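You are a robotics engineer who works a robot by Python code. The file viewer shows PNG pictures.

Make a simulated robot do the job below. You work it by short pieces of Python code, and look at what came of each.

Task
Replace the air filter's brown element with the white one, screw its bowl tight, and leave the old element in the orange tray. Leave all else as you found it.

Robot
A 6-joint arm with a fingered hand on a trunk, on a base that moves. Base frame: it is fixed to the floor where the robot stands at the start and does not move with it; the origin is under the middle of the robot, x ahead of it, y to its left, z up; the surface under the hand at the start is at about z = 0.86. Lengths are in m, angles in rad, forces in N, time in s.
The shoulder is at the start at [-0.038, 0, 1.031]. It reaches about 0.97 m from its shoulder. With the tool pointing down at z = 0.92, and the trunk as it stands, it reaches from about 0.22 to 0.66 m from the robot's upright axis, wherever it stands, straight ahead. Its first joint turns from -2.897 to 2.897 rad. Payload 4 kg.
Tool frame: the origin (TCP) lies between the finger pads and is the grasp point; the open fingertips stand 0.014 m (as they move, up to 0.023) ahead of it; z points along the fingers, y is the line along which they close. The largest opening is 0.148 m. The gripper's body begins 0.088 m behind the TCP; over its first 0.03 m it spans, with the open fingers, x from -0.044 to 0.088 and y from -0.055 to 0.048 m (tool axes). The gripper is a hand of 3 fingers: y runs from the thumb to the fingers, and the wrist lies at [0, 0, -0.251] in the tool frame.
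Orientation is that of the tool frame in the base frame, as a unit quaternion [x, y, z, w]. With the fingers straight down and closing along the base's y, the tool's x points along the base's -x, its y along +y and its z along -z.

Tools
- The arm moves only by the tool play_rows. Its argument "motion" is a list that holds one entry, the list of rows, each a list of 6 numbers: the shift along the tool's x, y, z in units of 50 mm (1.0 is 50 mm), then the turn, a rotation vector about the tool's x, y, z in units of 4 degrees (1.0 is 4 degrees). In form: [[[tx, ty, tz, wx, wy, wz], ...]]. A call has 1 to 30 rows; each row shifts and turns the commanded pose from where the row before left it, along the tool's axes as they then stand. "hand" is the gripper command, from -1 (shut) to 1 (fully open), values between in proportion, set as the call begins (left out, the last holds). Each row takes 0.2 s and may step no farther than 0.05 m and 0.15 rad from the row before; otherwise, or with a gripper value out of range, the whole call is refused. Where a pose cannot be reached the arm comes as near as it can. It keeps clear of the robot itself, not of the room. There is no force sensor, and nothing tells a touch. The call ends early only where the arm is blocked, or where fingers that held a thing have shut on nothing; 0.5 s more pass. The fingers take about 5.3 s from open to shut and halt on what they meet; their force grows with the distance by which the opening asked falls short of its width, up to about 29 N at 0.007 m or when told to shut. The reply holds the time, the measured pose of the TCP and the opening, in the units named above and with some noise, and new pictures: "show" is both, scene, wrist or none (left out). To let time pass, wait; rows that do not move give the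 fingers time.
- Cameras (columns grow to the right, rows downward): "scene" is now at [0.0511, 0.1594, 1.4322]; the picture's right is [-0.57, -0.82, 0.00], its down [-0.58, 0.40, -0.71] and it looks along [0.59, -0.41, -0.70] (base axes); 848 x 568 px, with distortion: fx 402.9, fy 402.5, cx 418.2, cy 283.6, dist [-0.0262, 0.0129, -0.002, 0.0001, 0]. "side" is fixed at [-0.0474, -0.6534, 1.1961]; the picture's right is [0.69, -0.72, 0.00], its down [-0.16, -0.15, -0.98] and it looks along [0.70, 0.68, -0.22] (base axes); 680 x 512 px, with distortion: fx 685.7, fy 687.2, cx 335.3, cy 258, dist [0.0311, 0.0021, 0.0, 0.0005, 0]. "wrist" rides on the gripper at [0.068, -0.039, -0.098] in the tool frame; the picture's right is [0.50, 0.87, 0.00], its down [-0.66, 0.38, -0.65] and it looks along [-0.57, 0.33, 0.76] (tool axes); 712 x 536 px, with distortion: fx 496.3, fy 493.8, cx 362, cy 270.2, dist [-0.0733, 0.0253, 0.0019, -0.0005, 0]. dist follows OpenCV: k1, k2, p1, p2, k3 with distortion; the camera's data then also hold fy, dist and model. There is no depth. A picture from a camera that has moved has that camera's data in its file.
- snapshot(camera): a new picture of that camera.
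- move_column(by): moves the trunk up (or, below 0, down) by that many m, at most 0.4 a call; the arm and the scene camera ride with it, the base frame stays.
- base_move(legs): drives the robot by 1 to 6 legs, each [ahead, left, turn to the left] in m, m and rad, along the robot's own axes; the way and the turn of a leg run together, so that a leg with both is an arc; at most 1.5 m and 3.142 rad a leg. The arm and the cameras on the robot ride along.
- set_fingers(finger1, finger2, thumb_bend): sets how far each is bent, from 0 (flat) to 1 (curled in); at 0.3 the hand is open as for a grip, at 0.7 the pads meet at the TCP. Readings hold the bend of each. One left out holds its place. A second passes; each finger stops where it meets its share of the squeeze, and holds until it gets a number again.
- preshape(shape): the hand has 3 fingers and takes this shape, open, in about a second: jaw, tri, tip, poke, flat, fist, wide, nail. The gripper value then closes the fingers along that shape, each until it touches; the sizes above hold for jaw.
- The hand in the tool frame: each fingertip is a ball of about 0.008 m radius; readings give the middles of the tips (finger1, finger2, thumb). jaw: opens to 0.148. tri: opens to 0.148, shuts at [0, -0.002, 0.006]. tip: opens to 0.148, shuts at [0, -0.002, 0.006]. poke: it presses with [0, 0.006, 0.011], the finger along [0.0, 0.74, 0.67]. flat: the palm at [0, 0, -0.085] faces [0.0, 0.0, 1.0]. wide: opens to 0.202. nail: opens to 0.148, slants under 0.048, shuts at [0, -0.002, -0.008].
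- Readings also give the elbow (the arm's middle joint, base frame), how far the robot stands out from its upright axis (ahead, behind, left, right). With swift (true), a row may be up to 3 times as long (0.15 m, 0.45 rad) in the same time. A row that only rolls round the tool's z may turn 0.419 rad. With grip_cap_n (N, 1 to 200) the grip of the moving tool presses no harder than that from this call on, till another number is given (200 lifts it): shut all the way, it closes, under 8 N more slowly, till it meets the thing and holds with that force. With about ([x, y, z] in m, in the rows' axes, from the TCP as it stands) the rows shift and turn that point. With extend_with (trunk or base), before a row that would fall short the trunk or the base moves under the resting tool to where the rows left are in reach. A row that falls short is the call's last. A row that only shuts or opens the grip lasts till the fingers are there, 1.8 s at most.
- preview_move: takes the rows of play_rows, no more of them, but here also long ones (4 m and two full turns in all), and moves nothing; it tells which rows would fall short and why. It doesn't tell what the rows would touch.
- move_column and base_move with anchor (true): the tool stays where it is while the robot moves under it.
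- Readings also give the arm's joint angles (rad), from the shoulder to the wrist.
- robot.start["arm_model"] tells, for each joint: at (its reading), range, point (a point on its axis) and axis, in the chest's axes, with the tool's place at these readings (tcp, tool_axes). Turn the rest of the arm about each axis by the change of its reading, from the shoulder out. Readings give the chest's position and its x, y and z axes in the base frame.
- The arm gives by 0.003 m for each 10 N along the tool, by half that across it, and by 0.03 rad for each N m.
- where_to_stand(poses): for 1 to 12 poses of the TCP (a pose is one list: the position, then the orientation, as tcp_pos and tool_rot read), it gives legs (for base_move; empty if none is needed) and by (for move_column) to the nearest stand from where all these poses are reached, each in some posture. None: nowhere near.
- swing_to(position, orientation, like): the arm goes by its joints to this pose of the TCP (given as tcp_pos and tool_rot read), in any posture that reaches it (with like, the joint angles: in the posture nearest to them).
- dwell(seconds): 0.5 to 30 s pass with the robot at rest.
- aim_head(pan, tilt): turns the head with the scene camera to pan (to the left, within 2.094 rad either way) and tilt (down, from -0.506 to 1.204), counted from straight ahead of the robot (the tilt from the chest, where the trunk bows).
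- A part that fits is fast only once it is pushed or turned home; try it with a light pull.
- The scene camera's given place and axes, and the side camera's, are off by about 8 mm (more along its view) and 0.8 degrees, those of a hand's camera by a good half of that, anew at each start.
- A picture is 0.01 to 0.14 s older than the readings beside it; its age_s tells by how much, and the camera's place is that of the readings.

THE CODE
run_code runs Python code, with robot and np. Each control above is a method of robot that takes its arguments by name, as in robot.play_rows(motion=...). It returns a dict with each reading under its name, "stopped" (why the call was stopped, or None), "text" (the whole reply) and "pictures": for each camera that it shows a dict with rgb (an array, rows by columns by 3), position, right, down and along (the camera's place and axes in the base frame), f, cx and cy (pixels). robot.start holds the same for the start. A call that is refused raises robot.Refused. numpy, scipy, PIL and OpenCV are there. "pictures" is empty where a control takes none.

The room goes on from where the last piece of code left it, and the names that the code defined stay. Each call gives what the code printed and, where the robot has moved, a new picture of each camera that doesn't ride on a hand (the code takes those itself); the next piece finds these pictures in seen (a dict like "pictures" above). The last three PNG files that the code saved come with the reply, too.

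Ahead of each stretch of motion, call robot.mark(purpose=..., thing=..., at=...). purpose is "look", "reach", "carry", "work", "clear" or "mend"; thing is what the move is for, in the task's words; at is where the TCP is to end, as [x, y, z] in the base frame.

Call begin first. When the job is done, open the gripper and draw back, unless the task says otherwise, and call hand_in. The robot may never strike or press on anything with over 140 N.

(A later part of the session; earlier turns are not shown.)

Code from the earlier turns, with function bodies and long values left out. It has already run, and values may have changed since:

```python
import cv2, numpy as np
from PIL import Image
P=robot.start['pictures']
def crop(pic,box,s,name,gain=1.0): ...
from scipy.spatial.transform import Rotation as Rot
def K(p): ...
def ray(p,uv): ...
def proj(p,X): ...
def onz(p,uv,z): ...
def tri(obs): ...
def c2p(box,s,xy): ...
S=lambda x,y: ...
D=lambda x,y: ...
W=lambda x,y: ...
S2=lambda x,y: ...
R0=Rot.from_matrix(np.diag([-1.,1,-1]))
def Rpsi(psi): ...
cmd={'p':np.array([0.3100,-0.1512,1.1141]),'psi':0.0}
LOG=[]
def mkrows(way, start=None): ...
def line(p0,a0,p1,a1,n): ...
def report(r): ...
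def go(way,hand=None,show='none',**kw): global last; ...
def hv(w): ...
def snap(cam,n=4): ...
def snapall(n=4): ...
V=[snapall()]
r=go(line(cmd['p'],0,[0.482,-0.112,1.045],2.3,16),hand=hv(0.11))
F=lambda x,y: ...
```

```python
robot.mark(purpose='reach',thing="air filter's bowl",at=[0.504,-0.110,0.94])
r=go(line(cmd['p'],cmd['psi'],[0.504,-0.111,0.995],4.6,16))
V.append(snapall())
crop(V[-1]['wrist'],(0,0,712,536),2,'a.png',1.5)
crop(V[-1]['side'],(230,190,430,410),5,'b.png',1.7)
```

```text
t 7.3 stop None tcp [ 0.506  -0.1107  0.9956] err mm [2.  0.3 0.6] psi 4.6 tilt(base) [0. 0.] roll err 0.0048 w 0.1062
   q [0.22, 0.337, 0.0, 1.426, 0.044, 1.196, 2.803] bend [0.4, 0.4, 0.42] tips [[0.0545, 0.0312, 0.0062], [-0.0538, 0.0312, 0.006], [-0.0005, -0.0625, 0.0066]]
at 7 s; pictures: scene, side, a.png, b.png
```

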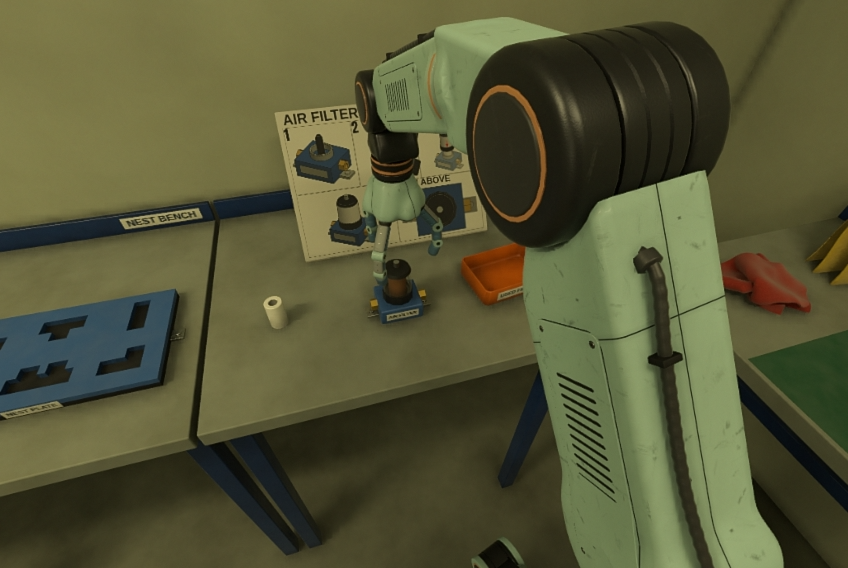

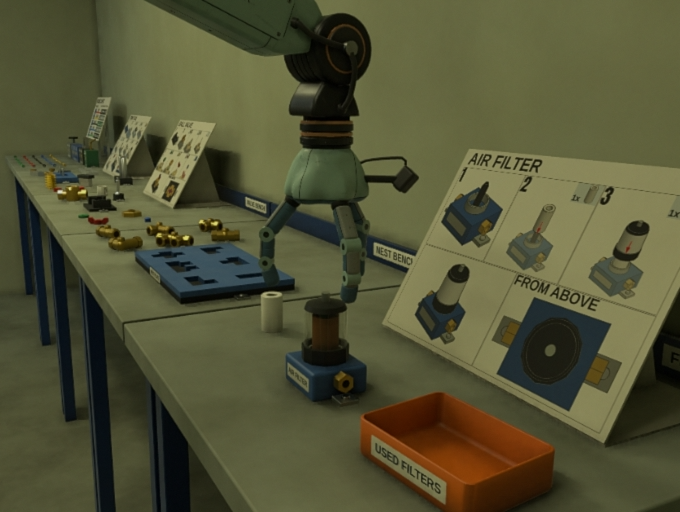

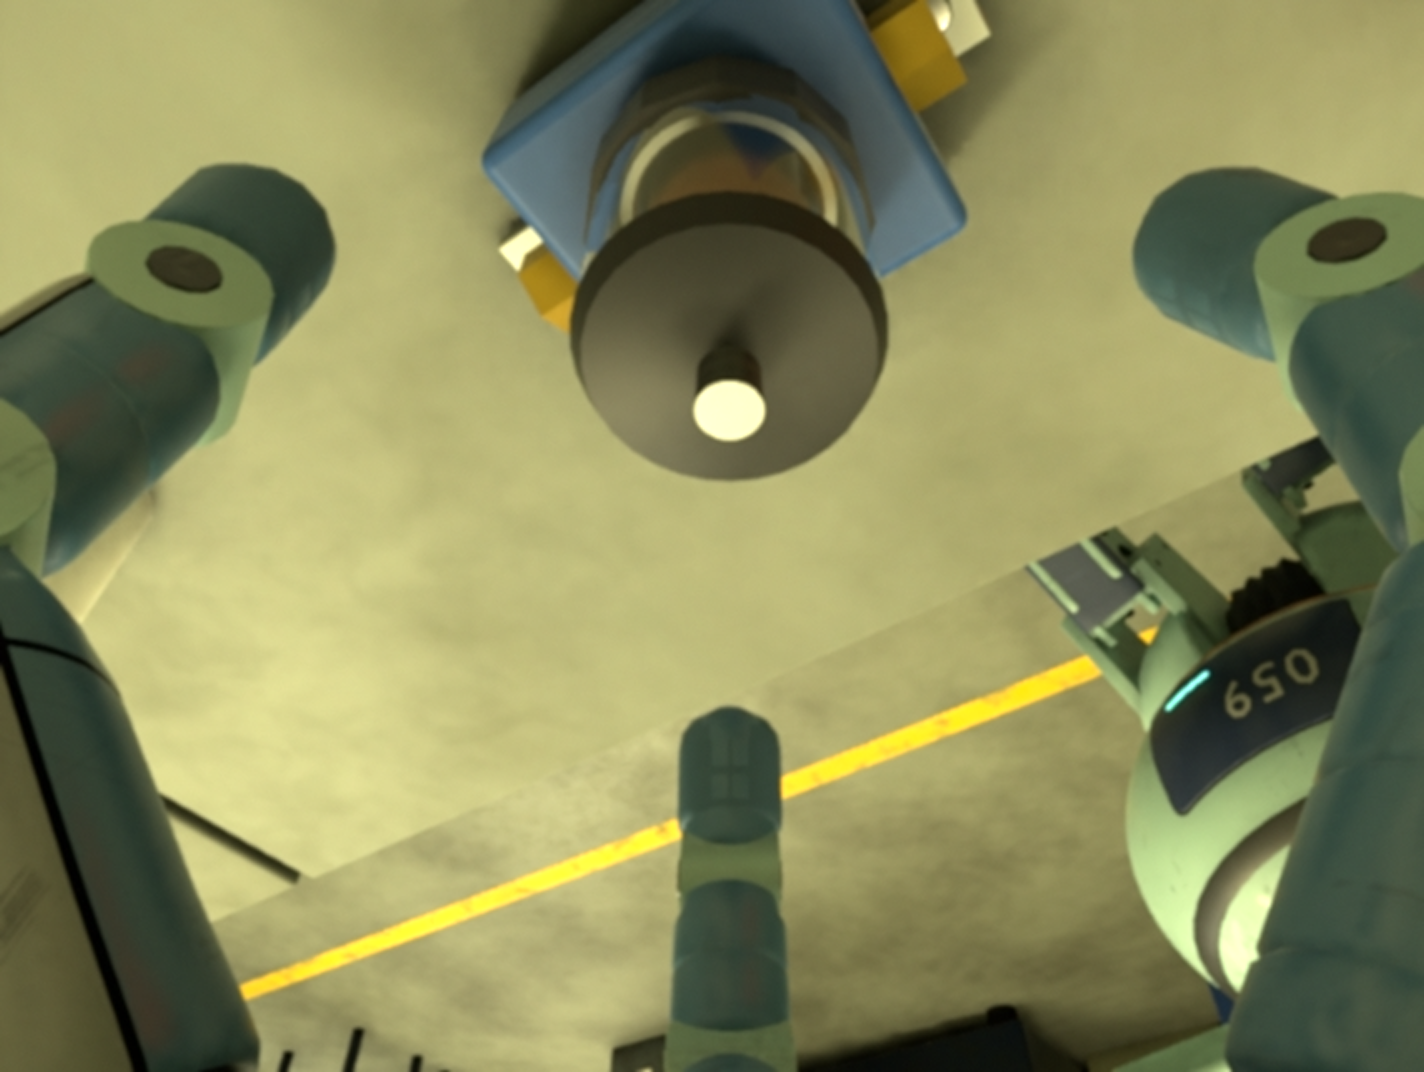

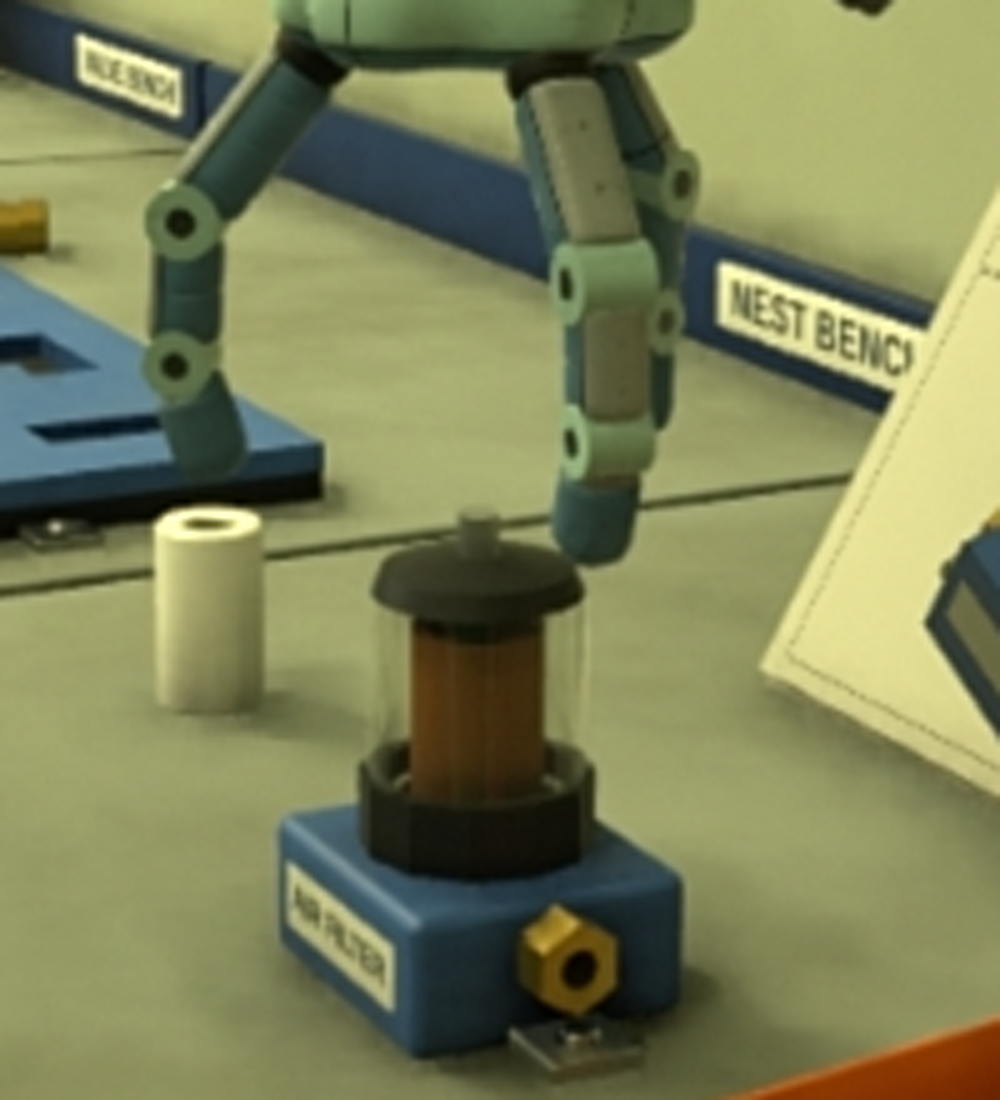

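```python
obs=[(P['wrist'],W(337,809)),(V[1]['wrist'],F(854,233)),(V[2]['wrist'],F(729.5,409.5))]
print(tri(obs)); print(tri(obs[1:]))
for z in (0.969,0.972,0.975,0.978): print(onz(*obs[2],z))
am=robot.start['arm_model']
def fk(r):
    q=np.array(r['joint angles'])-np.array(am['at'])
    p=np.array(am['tcp']);A=np.array(am['tool_axes']).T
    for i in range(6,-1,-1):
        ax=np.array(am['axis'][i]); 
        if np.linalg.norm(ax)==0: continue
        Rr=Rot.from_rotvec(ax/np.linalg.norm(ax)*q[i]).as_matrix();o=np.array(am['point'][i])
        p=Rr@(p-o)+o;A=Rr@A
    C=np.array(r['chest axes']).T
    return C@p+np.array(r['chest position']),C@A
for r in [robot.start]+[l[1] for l in LOG]:
    p,A=fk(r);print(p,r['tcp_pos'],A[:,2])
for v,r in zip(V,[robot.start]+[l[1] for l in LOG]):
    w=v['wrist'];Rm=Rot.from_quat(r['tool_rot'])
    print(Rm.inv().apply(w['position']-np.array(r['tcp_pos'])),Rm.inv().apply([w['right'],w['down'],w['along']]).ravel())
```

```text
(array([ 0.5039, -0.1108,  0.9719]), [np.float64(0.0007698056968726665), np.float64(0.0008094908932513719), np.float64(0.0006545940439495703)])
(array([ 0.5043, -0.1108,  0.9734]), [np.float64(0.0001013533938672941), np.float64(0.00010135339386719057)])
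[ 0.5025 -0.1085  0.969 ]
[ 0.5037 -0.1101  0.972 ]
[ 0.5049 -0.1117  0.975 ]
[ 0.506  -0.1132  0.978 ]
[ 0.3096 -0.1517  1.1145] [0.3103, -0.1514, 1.1141] [ 0.0006 -0.0017 -1.    ]
[ 0.4803 -0.1111  1.046 ] [0.481, -0.1102, 1.0454] [-0.0004  0.0018 -1.    ]
[ 0.5043 -0.1105  0.9957] [0.506, -0.1107, 0.9956] [ 0.0013  0.0002 -1.    ]
[ 0.0689 -0.0393 -0.0989] [ 0.4992  0.8665  0.002  -0.6562  0.3795 -0.6523 -0.566   0.3244  0.758 ]
[ 0.0671 -0.0387 -0.0976] [ 0.4999  0.8661  0.0007 -0.655   0.3787 -0.6539 -0.5666  0.3265  0.7565]
[ 0.0675 -0.0379 -0.0974] [ 0.4986  0.8667  0.0002 -0.656   0.3776 -0.6535 -0.5665  0.3258  0.757 ]
at 7 s; pictures: none, as the robot has not moved
```

```python
CAMOFF=np.array([0.0678,-0.0390,-0.0981])
Rc=np.array([[0.4992,0.8665,0.0],[-0.656,0.378,-0.6533],[-0.5661,0.3261,0.7571]]); u,_,vt=np.linalg.svd(Rc);Rc=u@vt
def tcp_from_cam(w):
    A=np.array([w['right'],w['down'],w['along']]).T@Rc
    return w['position']-A@CAMOFF,A
for v,r in zip(V,[robot.start]+[l[1] for l in LOG]):
    p,A=tcp_from_cam(v['wrist']);print(p,fk(r)[0],r['tcp_pos'],A[:,2])
print(cmd)
# heights on the bowl from the side camera, relative to knob top
AX=np.array([0.5043,-0.1108])
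ref=proj(P['side'],[*AX,0.9734])[0];off=np.array(D(600,158))-ref;print('side offset',off)
for z in np.arange(0.86,0.98,0.01):
    u=proj(P['side'],[*AX,z])[0]+off;print(round(z,3),(u-[240,270]+.5)*7)
```

```text
[ 0.3092 -0.1519  1.1148] [ 0.3096 -0.1517  1.1145] [0.3103, -0.1514, 1.1141] [-0.0002 -0.0003 -1.    ]
[ 0.4807 -0.111   1.0449] [ 0.4803 -0.1111  1.046 ] [0.481, -0.1102, 1.0454] [-0.0016  0.0012 -1.    ]
[ 0.5049 -0.1104  0.9949] [ 0.5043 -0.1105  0.9957] [0.506, -0.1107, 0.9956] [-0.      0.0003 -1.0001]
{'p': array([ 0.504, -0.111,  0.995]), 'psi': 4.6}
side offset [-4.0207 -6.693 ]
0.86 [601.7956 793.2853]
0.87 [601.6829 738.7542]
0.88 [601.5698 683.9542]
0.89 [601.4565 628.8818]
0.9 [601.3429 573.5336]
0.91 [601.229  517.9063]
0.92 [601.1148 461.9963]
0.93 [601.0003 405.8   ]
0.94 [600.8856 349.3138]
0.95 [600.7705 292.5339]
0.96 [600.6551 235.4566]
0.97 [600.5394 178.078 ]
at 7 s; pictures: none, as the robot has not moved
```

```python
robot.mark(purpose='reach',thing="air filter's bowl",at=[0.504,-0.111,0.932])
r=go(line(cmd['p'],cmd['psi'],[0.5037,-0.1112,0.932],4.65,6),hand=hv(0.068))
V.append(snapall())
print(tcp_from_cam(V[-1]['wrist'])[0],fk(r)[0])
crop(V[-1]['wrist'],(0,0,712,536),2,'a.png',1.5)
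crop(V[-1]['side'],(230,210,430,410),5,'b.png',1.7)
```

```text
t 9.0 stop None tcp [ 0.503  -0.1109  0.9333] err mm [-0.7  0.3  1.3] psi 4.65 tilt(base) [0.0027 0.0029] roll err 0.0044 w 0.0671
   q [0.216, 0.393, 0.0, 1.524, 0.045, 1.047, 2.847] bend [0.52, 0.52, 0.52] tips [[0.0359, 0.0211, 0.0061], [-0.0362, 0.0204, 0.0059], [-0.0008, -0.0415, 0.0059]]
[ 0.503  -0.1115  0.9329] [ 0.5017 -0.1109  0.9326]
at 9 s; pictures: scene, side, a.png, b.png
```

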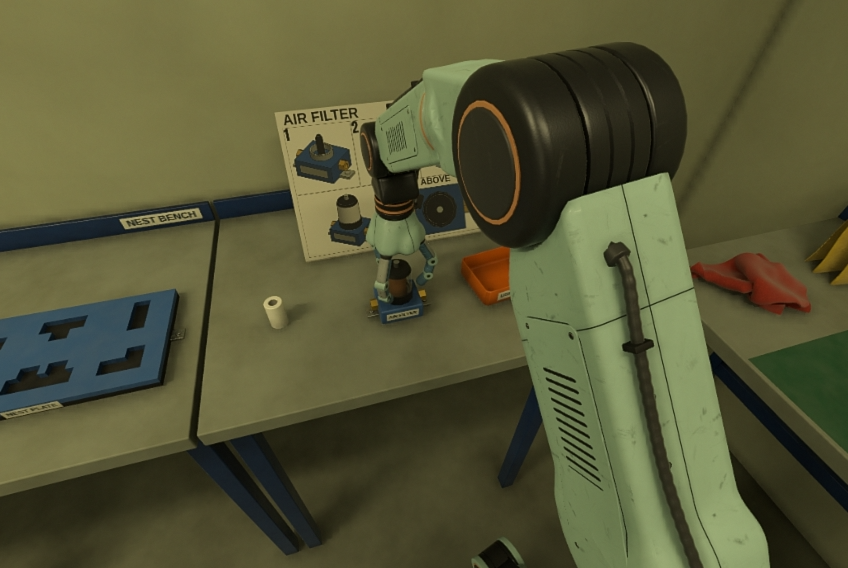

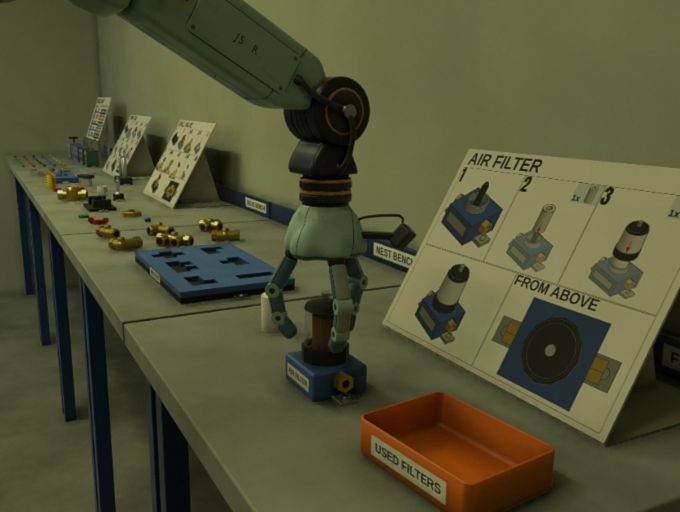

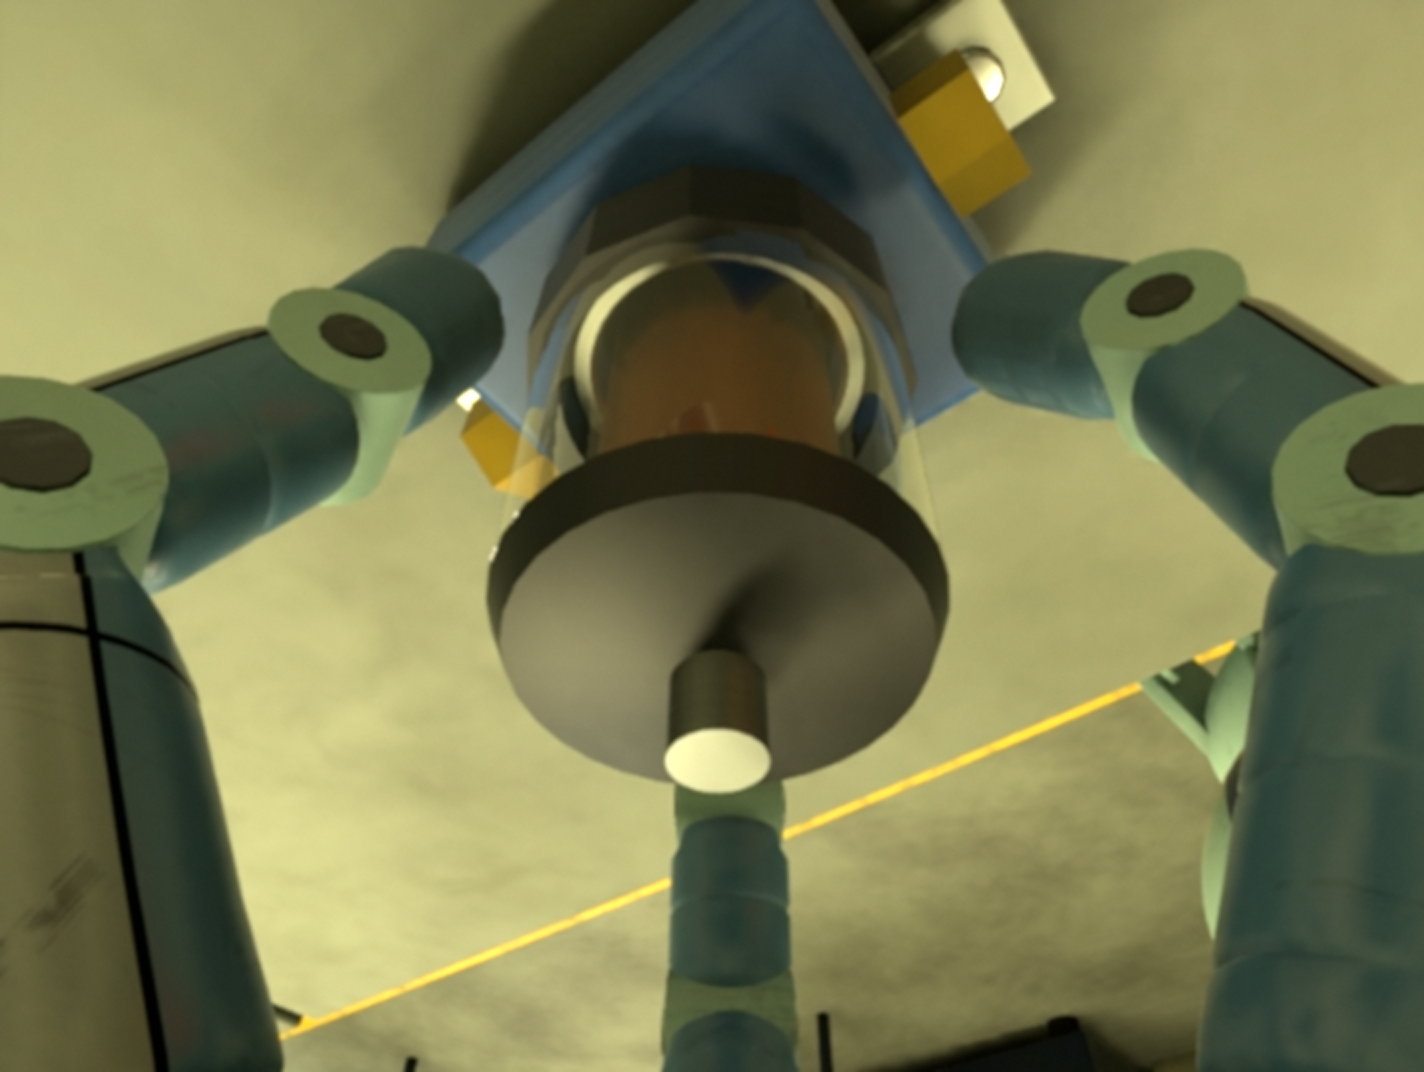

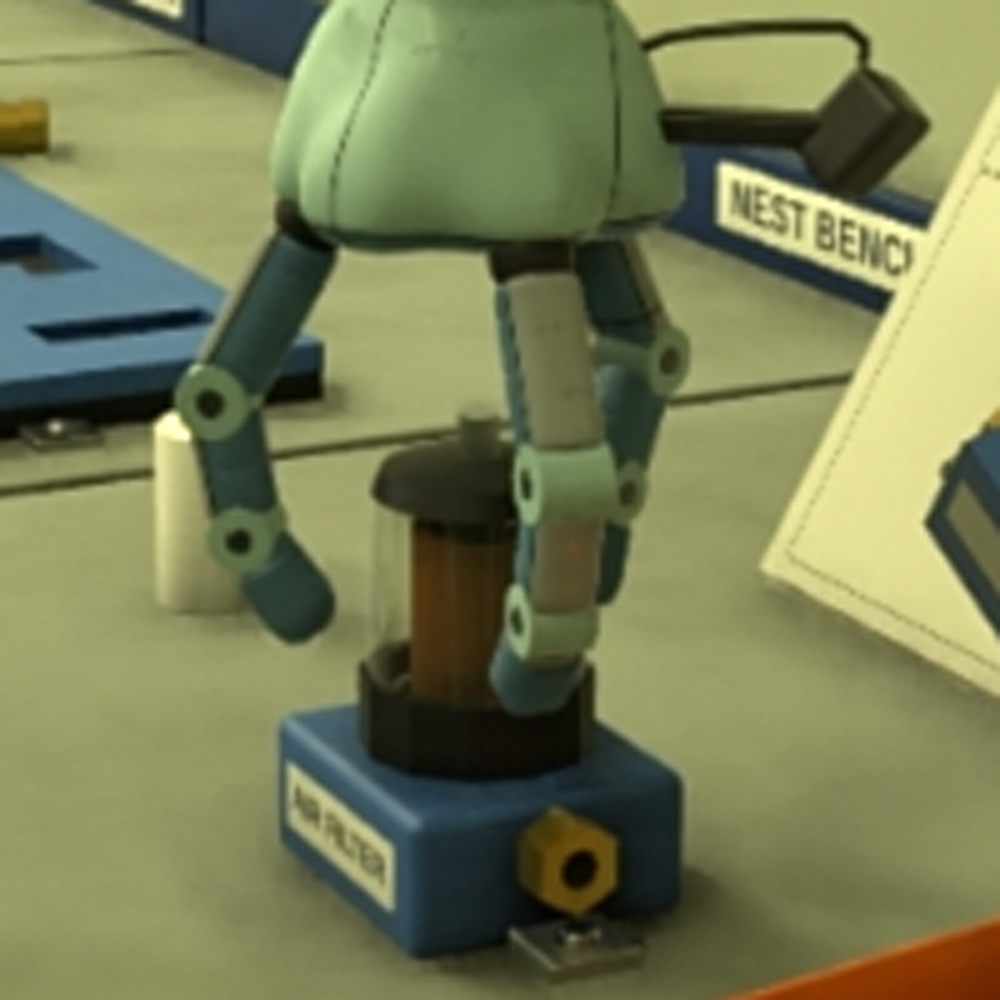

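```python
def hold(n): return [(cmd['p'].copy(),cmd['psi'])]*n
def look(box=(230,210,430,410),s=5,n=4):
    V.append(snapall(n))
    print('view',len(V)-1,'tcp by cam',tcp_from_cam(V[-1]['wrist'])[0],'fk',fk(last)[0])
    crop(V[-1]['wrist'],(0,0,712,536),2,'a.png',1.5)
    crop(V[-1]['side'],box,s,'b.png',1.7)
r=go([(np.array([0.5045,-0.1108,0.932]),4.65)]*5,hand=-1)
look(); crop(V[-1]['wrist'],(0,0,712,536),2,'c.png',1.5)
robot.mark(purpose='work',thing="air filter's bowl",at=[0.5045,-0.1108,0.9325])
r=go(line(cmd['p'],4.65,cmd['p']+[0,0,0.0005],3.35,10))
look()
```

```text
t 11.6 stop None tcp [ 0.5048 -0.1098  0.9326] err mm [0.3 1.  0.6] psi 4.65 tilt(base) [-0.0001  0.0028] roll err 0.0058 w 0.0468
   q [0.215, 0.394, 0.0, 1.52, 0.045, 1.045, 2.85] bend [0.59, 0.58, 0.57] tips [[0.0252, 0.0145, 0.0052], [-0.0253, 0.0151, 0.0053], [0.0001, -0.0312, 0.0051]]
view 4 tcp by cam [ 0.5039 -0.1104  0.9317] fk [ 0.5042 -0.1107  0.9331]
t 14.2 stop None tcp [ 0.5049 -0.1102  0.933 ] err mm [0.4 0.6 0.5] psi 3.35 tilt(base) [ 0.0018 -0.0022] roll err -0.0001 w 0.0468
   q [0.216, 0.393, 0.0, 1.524, 0.049, 1.042, 1.541] bend [0.58, 0.59, 0.57] tips [[0.027, 0.0138, 0.0046], [-0.0245, 0.0157, 0.0054], [0.0001, -0.0312, 0.0051]]
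view 5 tcp by cam [ 0.5054 -0.1108  0.9328] fk [ 0.5034 -0.1103  0.9325]
at 14 s; pictures: scene, side, c.png, a.png, b.png
```

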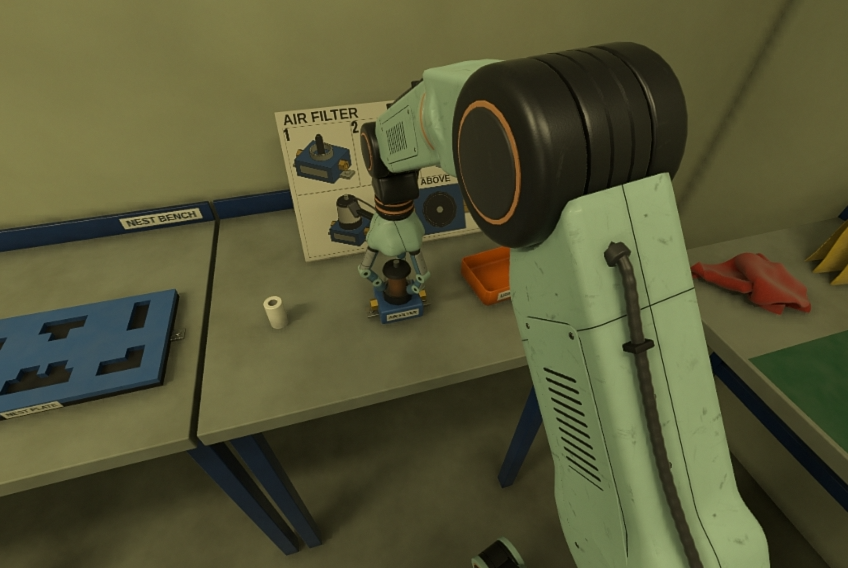

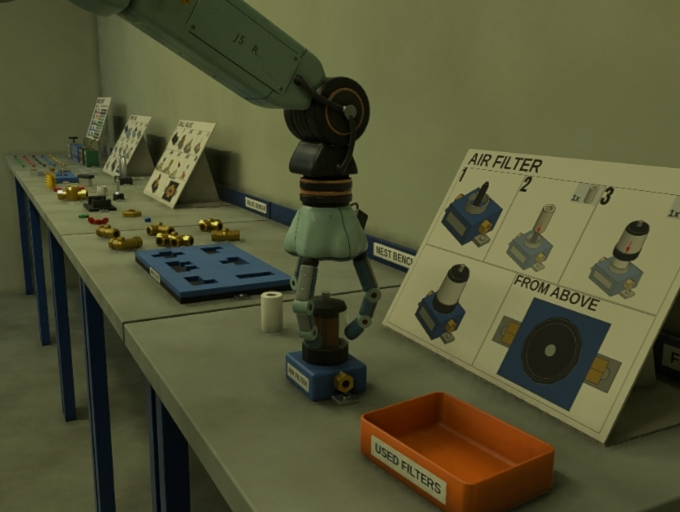

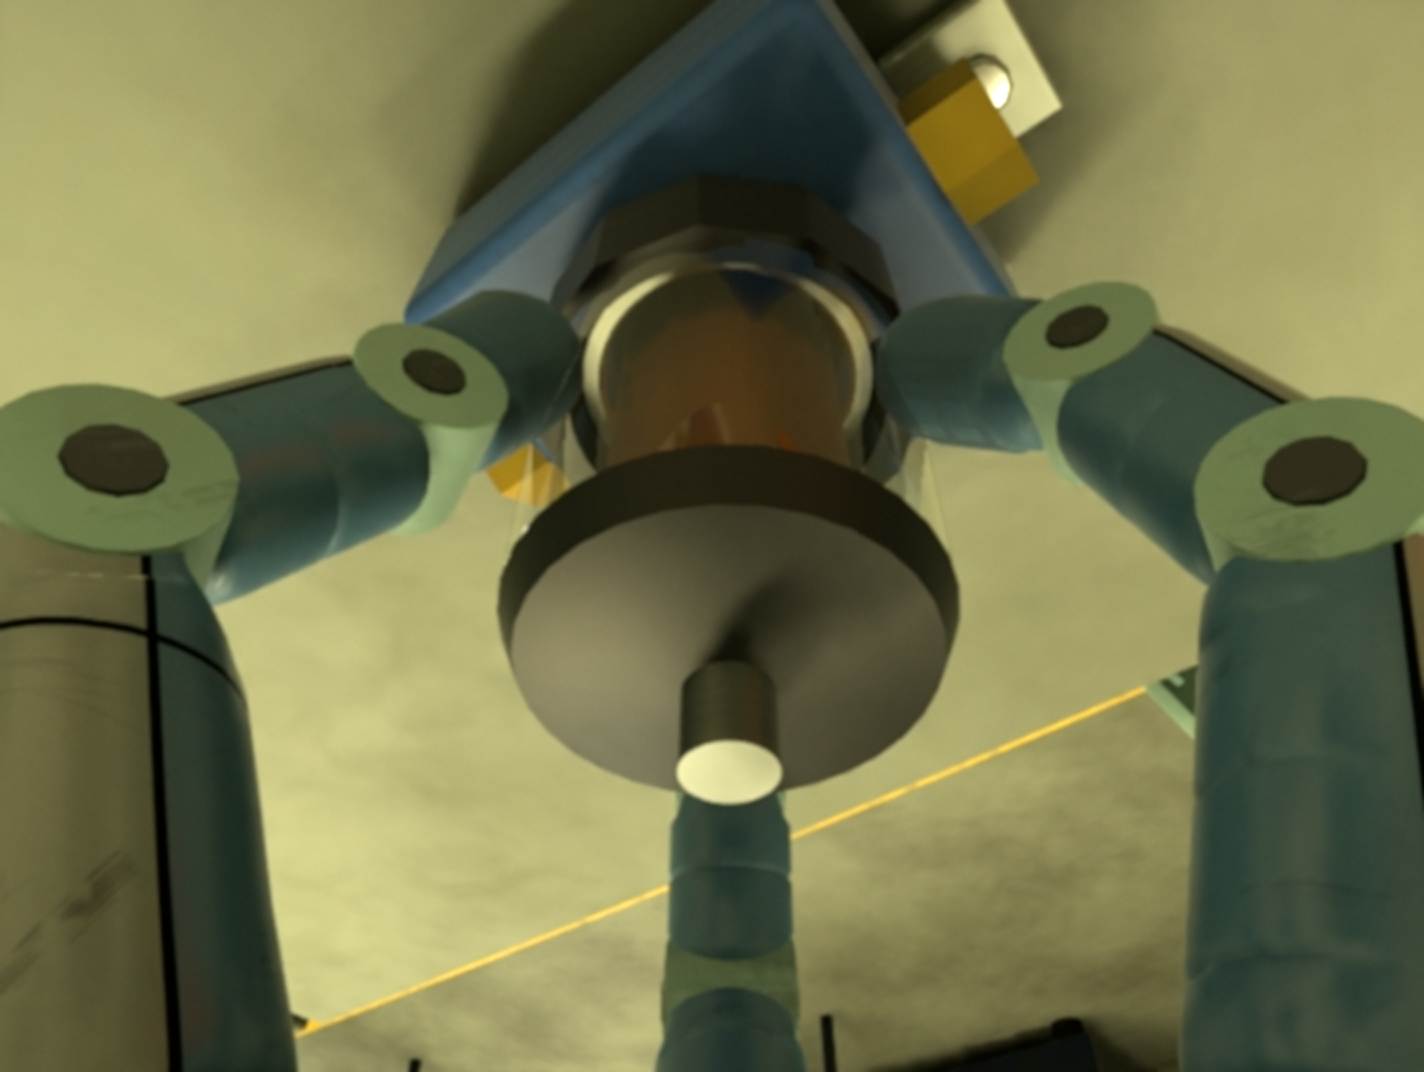

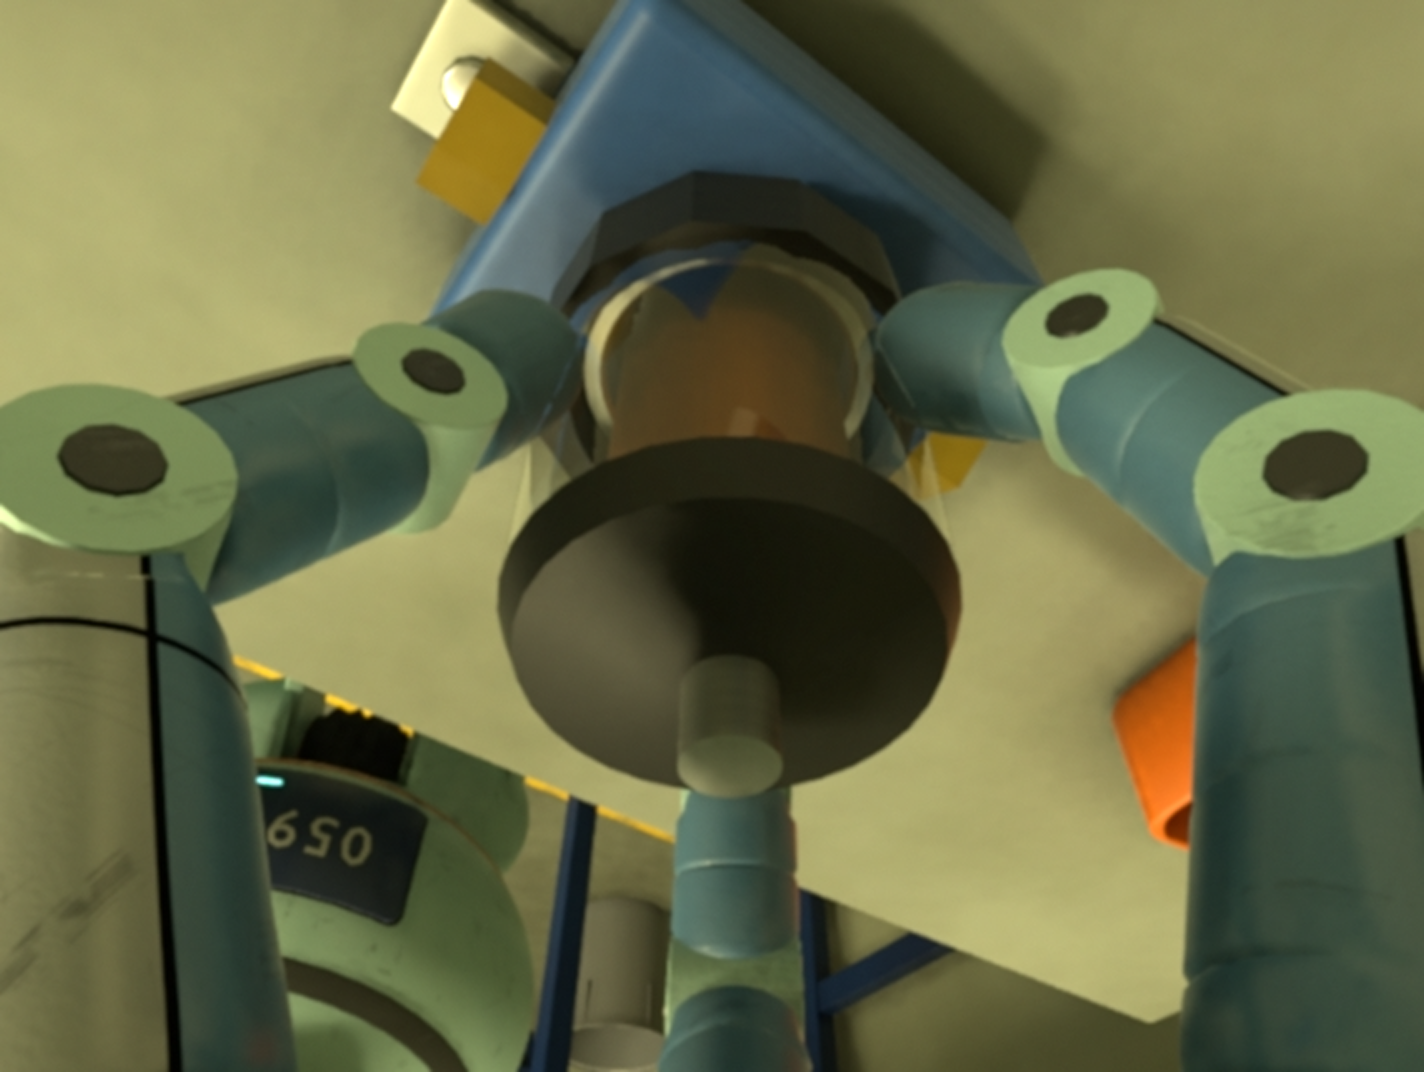

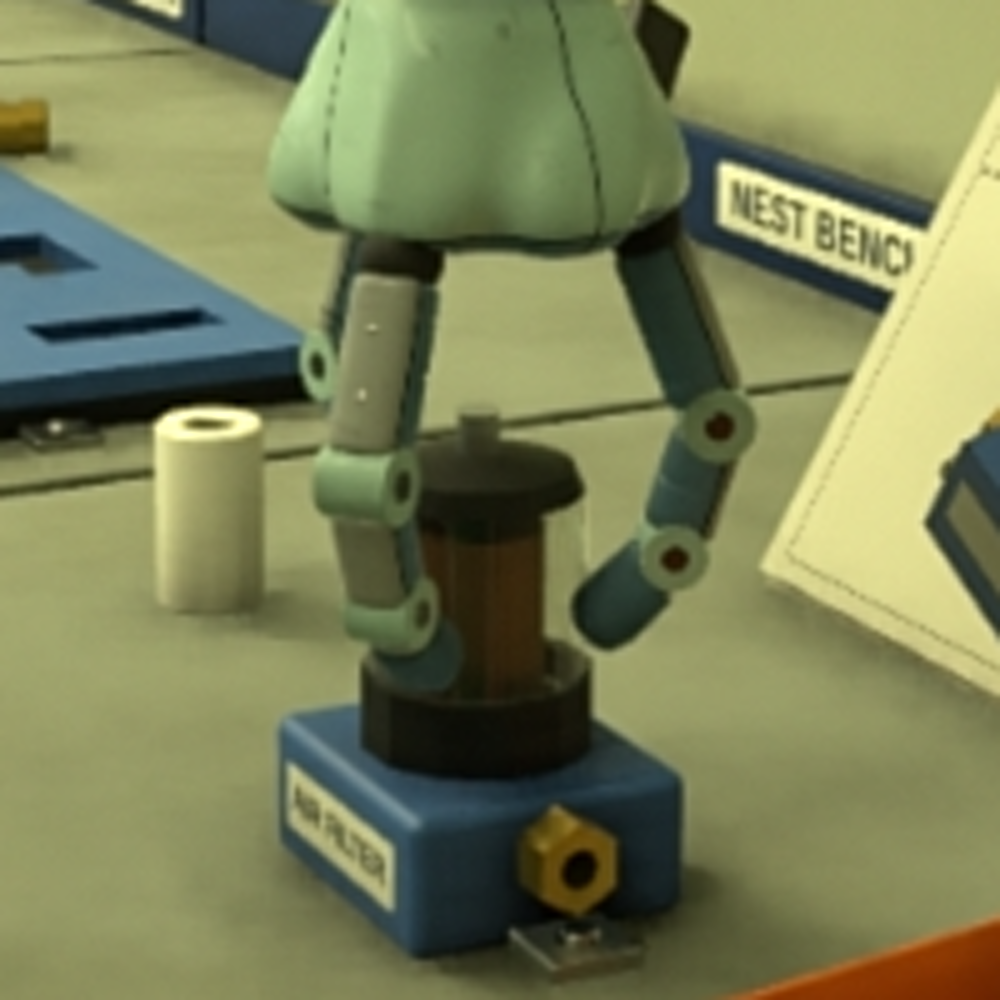

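```python
robot.mark(purpose='work',thing="air filter's bowl",at=[0.5045,-0.1108,0.9355])
r=go(line(cmd['p'],cmd['psi'],cmd['p']+[0,0,0.003],-1.07,30))
look()
def strip(idx,box=(290,280,360,375),s=8,name='c.png',cam='side',gain=1.9):
    x0,y0,x1,y1=box
    ims=[cv2.resize(np.clip(V[i][cam]['rgb'][y0:y1,x0:x1]*gain,0,255).astype(np.uint8),None,fx=s,fy=s,interpolation=cv2.INTER_CUBIC) for i in idx]
    Image.fromarray(np.hstack(ims)).save(name)
strip([0,5,6])
```

```text
t 20.6 stop None tcp [ 0.5053 -0.11    0.9343] err mm [ 0.8  0.8 -1.2] psi -1.07 tilt(base) [0.0007 0.0027] roll err 0.0039 w 0.0465
   q [0.216, 0.393, 0.0, 1.518, 0.045, 1.052, -2.871] bend [0.59, 0.59, 0.57] tips [[0.0256, 0.0145, 0.0062], [-0.0257, 0.0148, 0.0049], [0.0001, -0.0312, 0.0051]]
view 6 tcp by cam [ 0.5043 -0.1103  0.9336] fk [ 0.5032 -0.1106  0.9343]
at 21 s; pictures: scene, side, a.png, b.png, c.png
```

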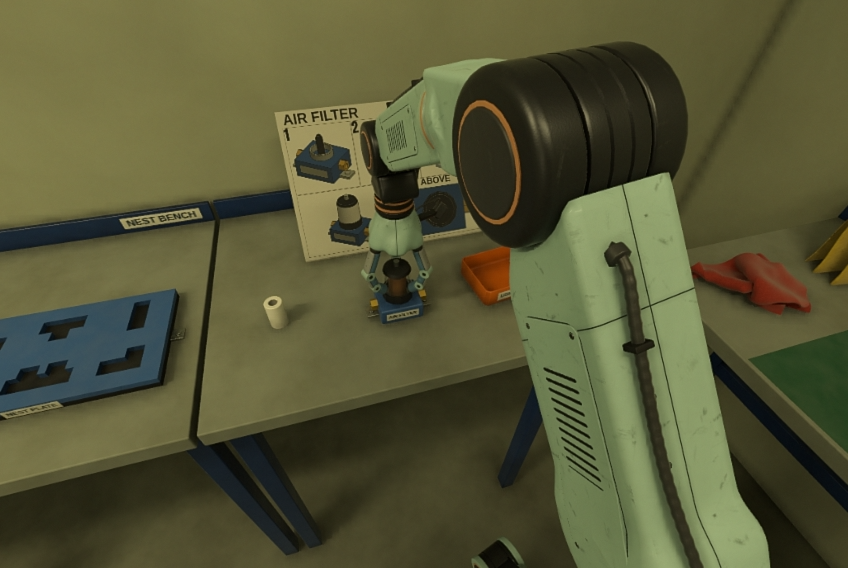

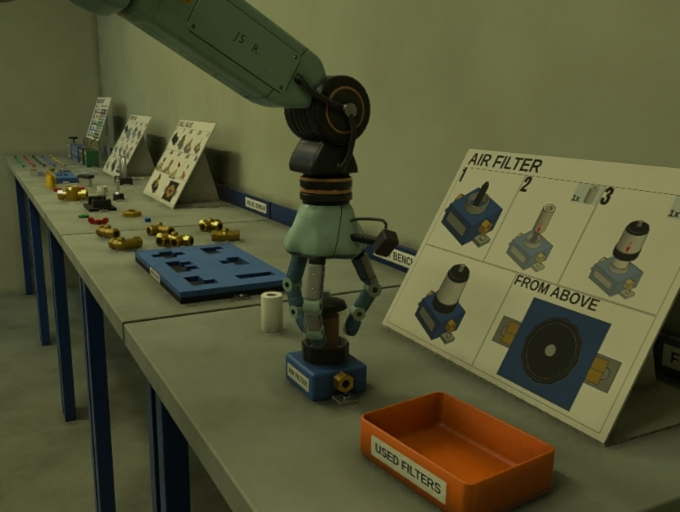

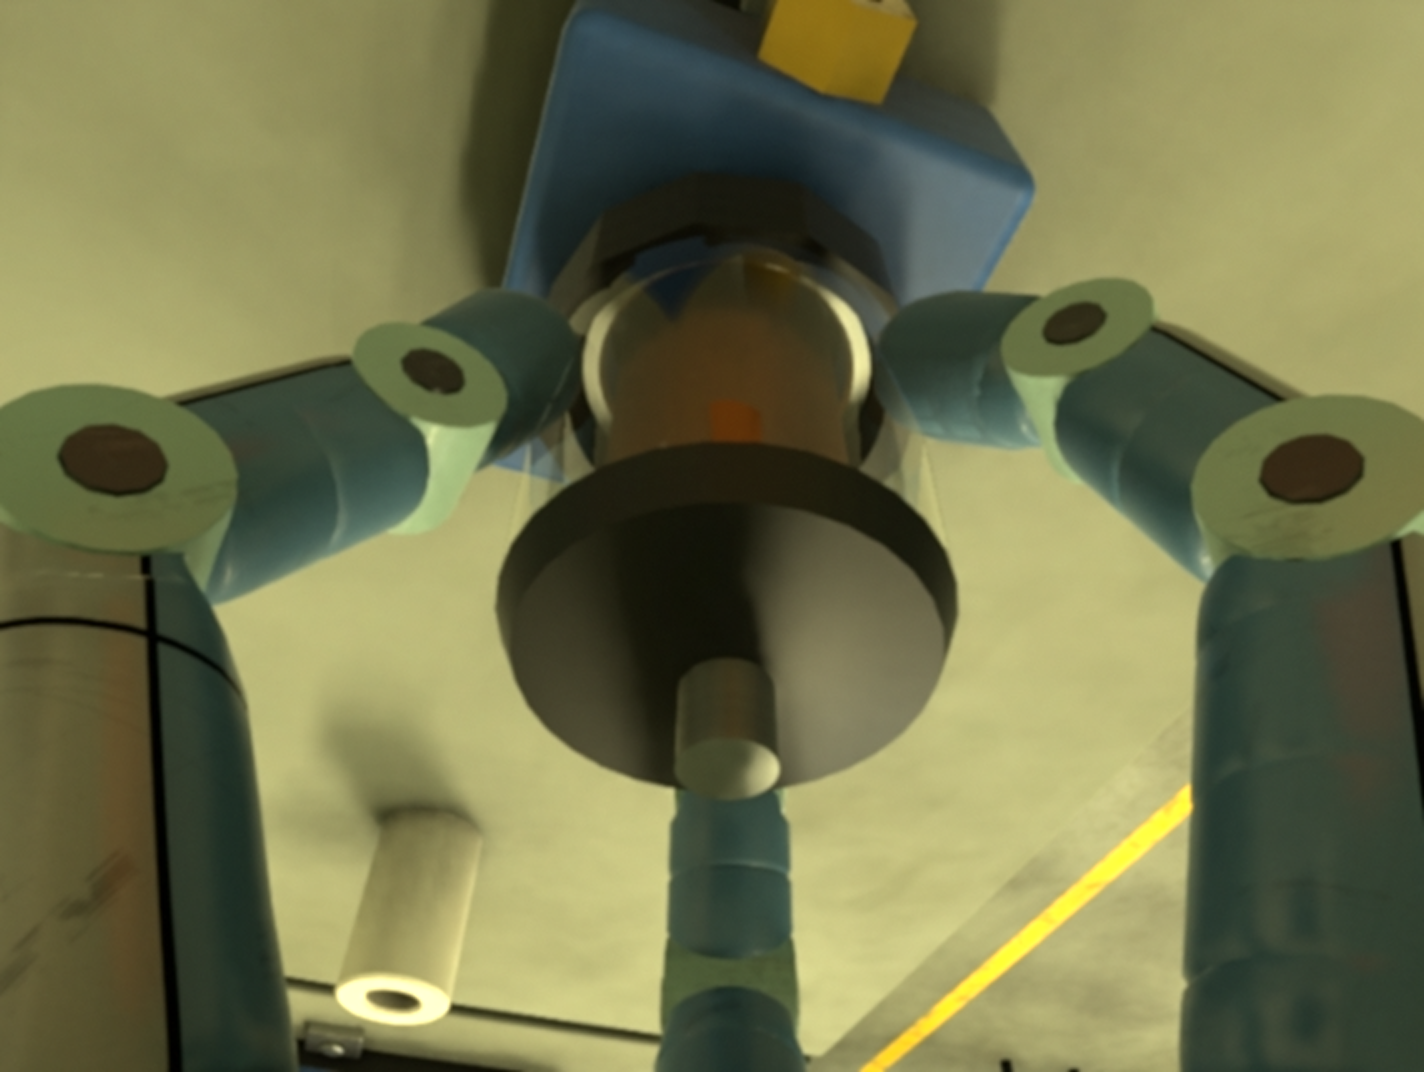

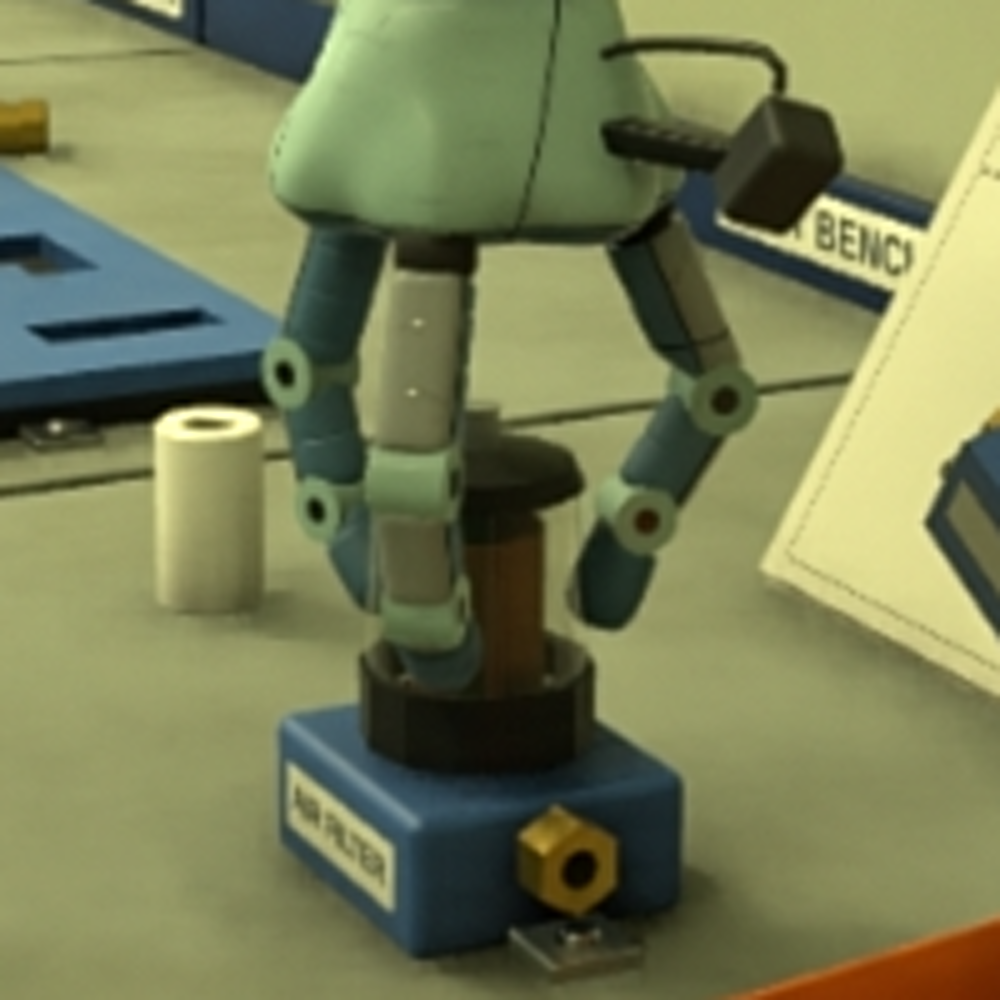

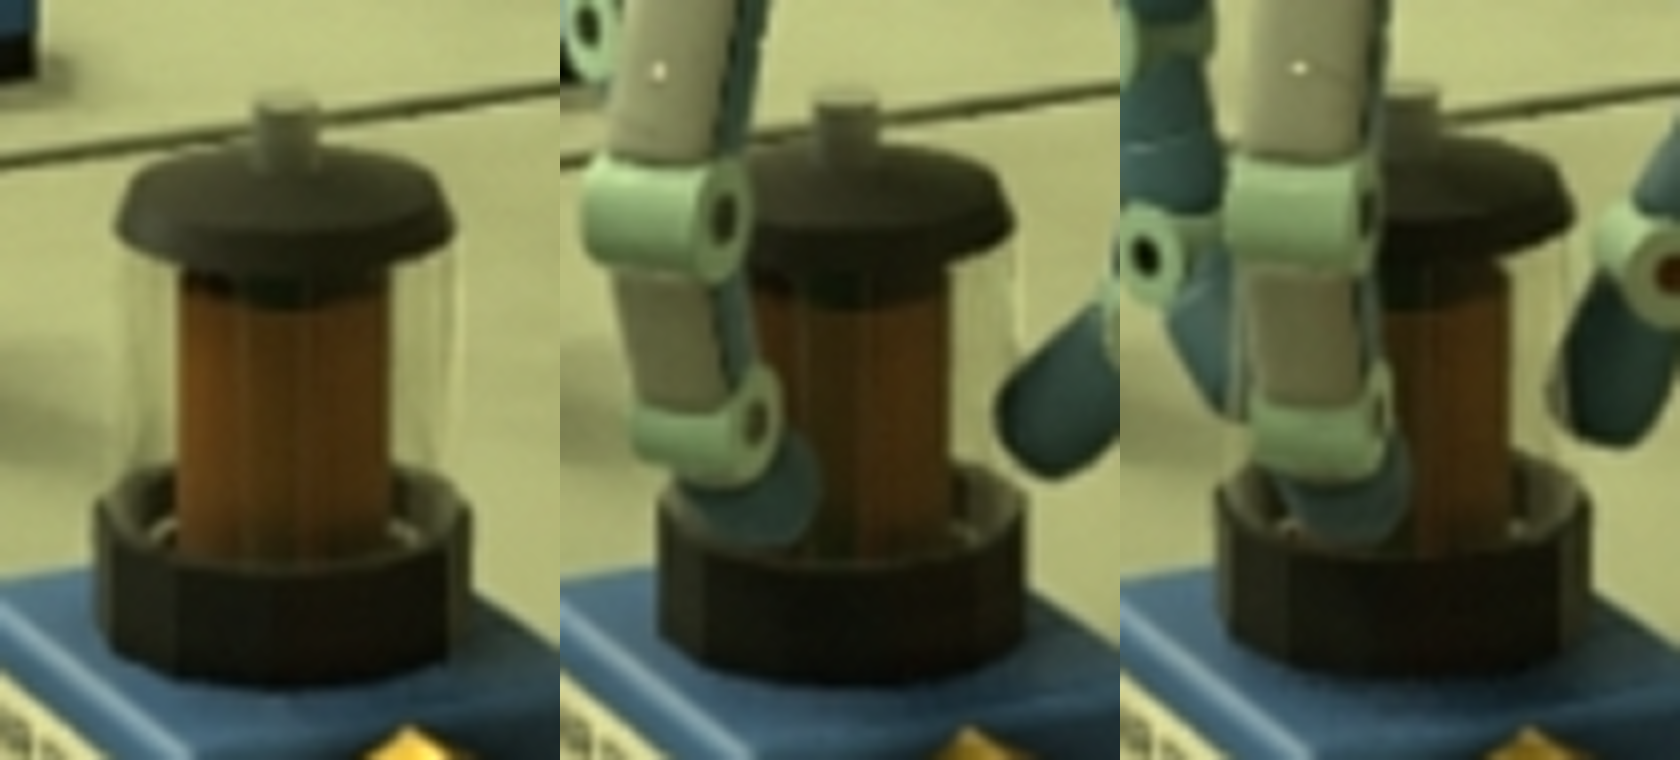

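```python
from scipy import ndimage, optimize
def edge_y(im,x,y0,y1):
    g=im[y0:y1,x].astype(float).mean(-1); d=np.abs(np.diff(g)); k=np.argmax(d); a=max(k-2,0);b=min(k+3,len(d))
    return y0+0.5+np.sum(np.arange(a,b)*d[a:b])/np.sum(d[a:b])
def rise(i,ref=0):
    out=[]
    for x,y0,y1 in [(311,296,305),(313,296,304),(338,296,304),(340,297,305),(342,297,306),(308,307,316),(343,307,316),(320,359,370),(325,359,370),(330,359,370)]:
        out.append(round((edge_y(V[ref]['side']['rgb'],x,y0,y1)-edge_y(V[i]['side']['rgb'],x,y0,y1))*1.23,2))
    return np.array(out)
for i in (1,2,3,4,5,6): print(i,rise(i))
print(tri([(P['wrist'],W(1082,1162)),(V[6]['wrist'],F(394,999))]))
```

```text
1 [ 0.02  0.46 -0.04  0.04 -0.06 -0.14  0.09 -0.01 -0.   -0.19]
2 [ 0.02 -0.03 -0.01  0.3   1.24 -0.12 -0.03  0.02  0.02 -0.2 ]
3 [ 0.03  0.51 -0.97 -0.13  0.96 -0.15 -1.39 -0.11  0.06  0.03]
4 [ 0.03  0.47 -3.11 -2.49 -1.3  -0.07 -3.72 -0.04  0.08 -0.21]
5 [-7.47  0.21  0.32  0.2   0.4  -3.67  0.53  0.25  0.74 -0.17]
6 [-3.26 -3.26  1.45  1.29  1.76 -2.2   2.17  0.6   1.49 -2.44]
(array([0.5935, 0.0898, 0.9097]), [np.float64(0.00043499181232249787), np.float64(0.00043499181232246035)])
at 21 s; pictures: none, as the robot has not moved
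```

```python
robot.mark(purpose='reach',thing="air filter's bowl",at=list(map(float,cmd['p'])))
r=go(hold(1)+line(cmd['p'],cmd['psi'],cmd['p'],4.65,14),hand=hv(0.066))
r=go(hold(1),hand=-1)
V.append(snapall()); print(len(V)-1,tcp_from_cam(V[-1]['wrist'])[0],fk(r)[0])
robot.mark(purpose='work',thing="air filter's bowl",at=[0.5045,-0.1108,0.939])
r=go(line(cmd['p'],cmd['psi'],cmd['p']+[0,0,0.0027],2.0,18))
look(); strip([0,len(V)-2,len(V)-1]); print(rise(len(V)-2),rise(len(V)-1))
```

```text
t 25.0 stop None tcp [ 0.5049 -0.1107  0.9362] err mm [0.4 0.1 0.7] psi 4.65 tilt(base) [0.0028 0.0001] roll err 0.0002 w 0.067
   q [0.216, 0.389, 0.0, 1.517, 0.051, 1.052, 2.843] bend [0.52, 0.52, 0.51] tips [[0.0355, 0.0191, 0.0066], [-0.036, 0.021, 0.0056], [-0.0001, -0.0404, 0.0048]]
t 26.5 stop None tcp [ 0.5057 -0.1103  0.9357] err mm [1.2 0.5 0.2] psi 4.65 tilt(base) [0.0028 0.0001] roll err 0.003 w 0.0466
   q [0.216, 0.391, 0.0, 1.518, 0.051, 1.051, 2.845] bend [0.58, 0.58, 0.57] tips [[0.0261, 0.015, 0.0051], [-0.0262, 0.0151, 0.005], [-0.0007, -0.0307, 0.0043]]
7 [ 0.506  -0.1107  0.9347] [ 0.5039 -0.1098  0.9355]
t 30.5 stop None tcp [ 0.5051 -0.1104  0.9364] err mm [ 0.6  0.4 -1.8] psi 2.0 tilt(base) [0. 0.] roll err 0.0028 w 0.0466
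   q [0.215, 0.389, 0.0, 1.518, 0.045, 1.051, 0.195] bend [0.58, 0.58, 0.57] tips [[0.0261, 0.015, 0.0051], [-0.0262, 0.0151, 0.005], [-0.0007, -0.0307, 0.0043]]
view 8 tcp by cam [ 0.5046 -0.1092  0.9363] fk [ 0.5041 -0.1105  0.9364]
[ 0.56  0.92 -0.24  0.61  1.72  2.01  0.06  1.05  1.61  0.88] [0.65 0.99 1.48 2.04 2.46 2.58 2.9  1.1  1.12 0.72]
at 30 s; pictures: scene, side, a.png, b.png, c.png
```

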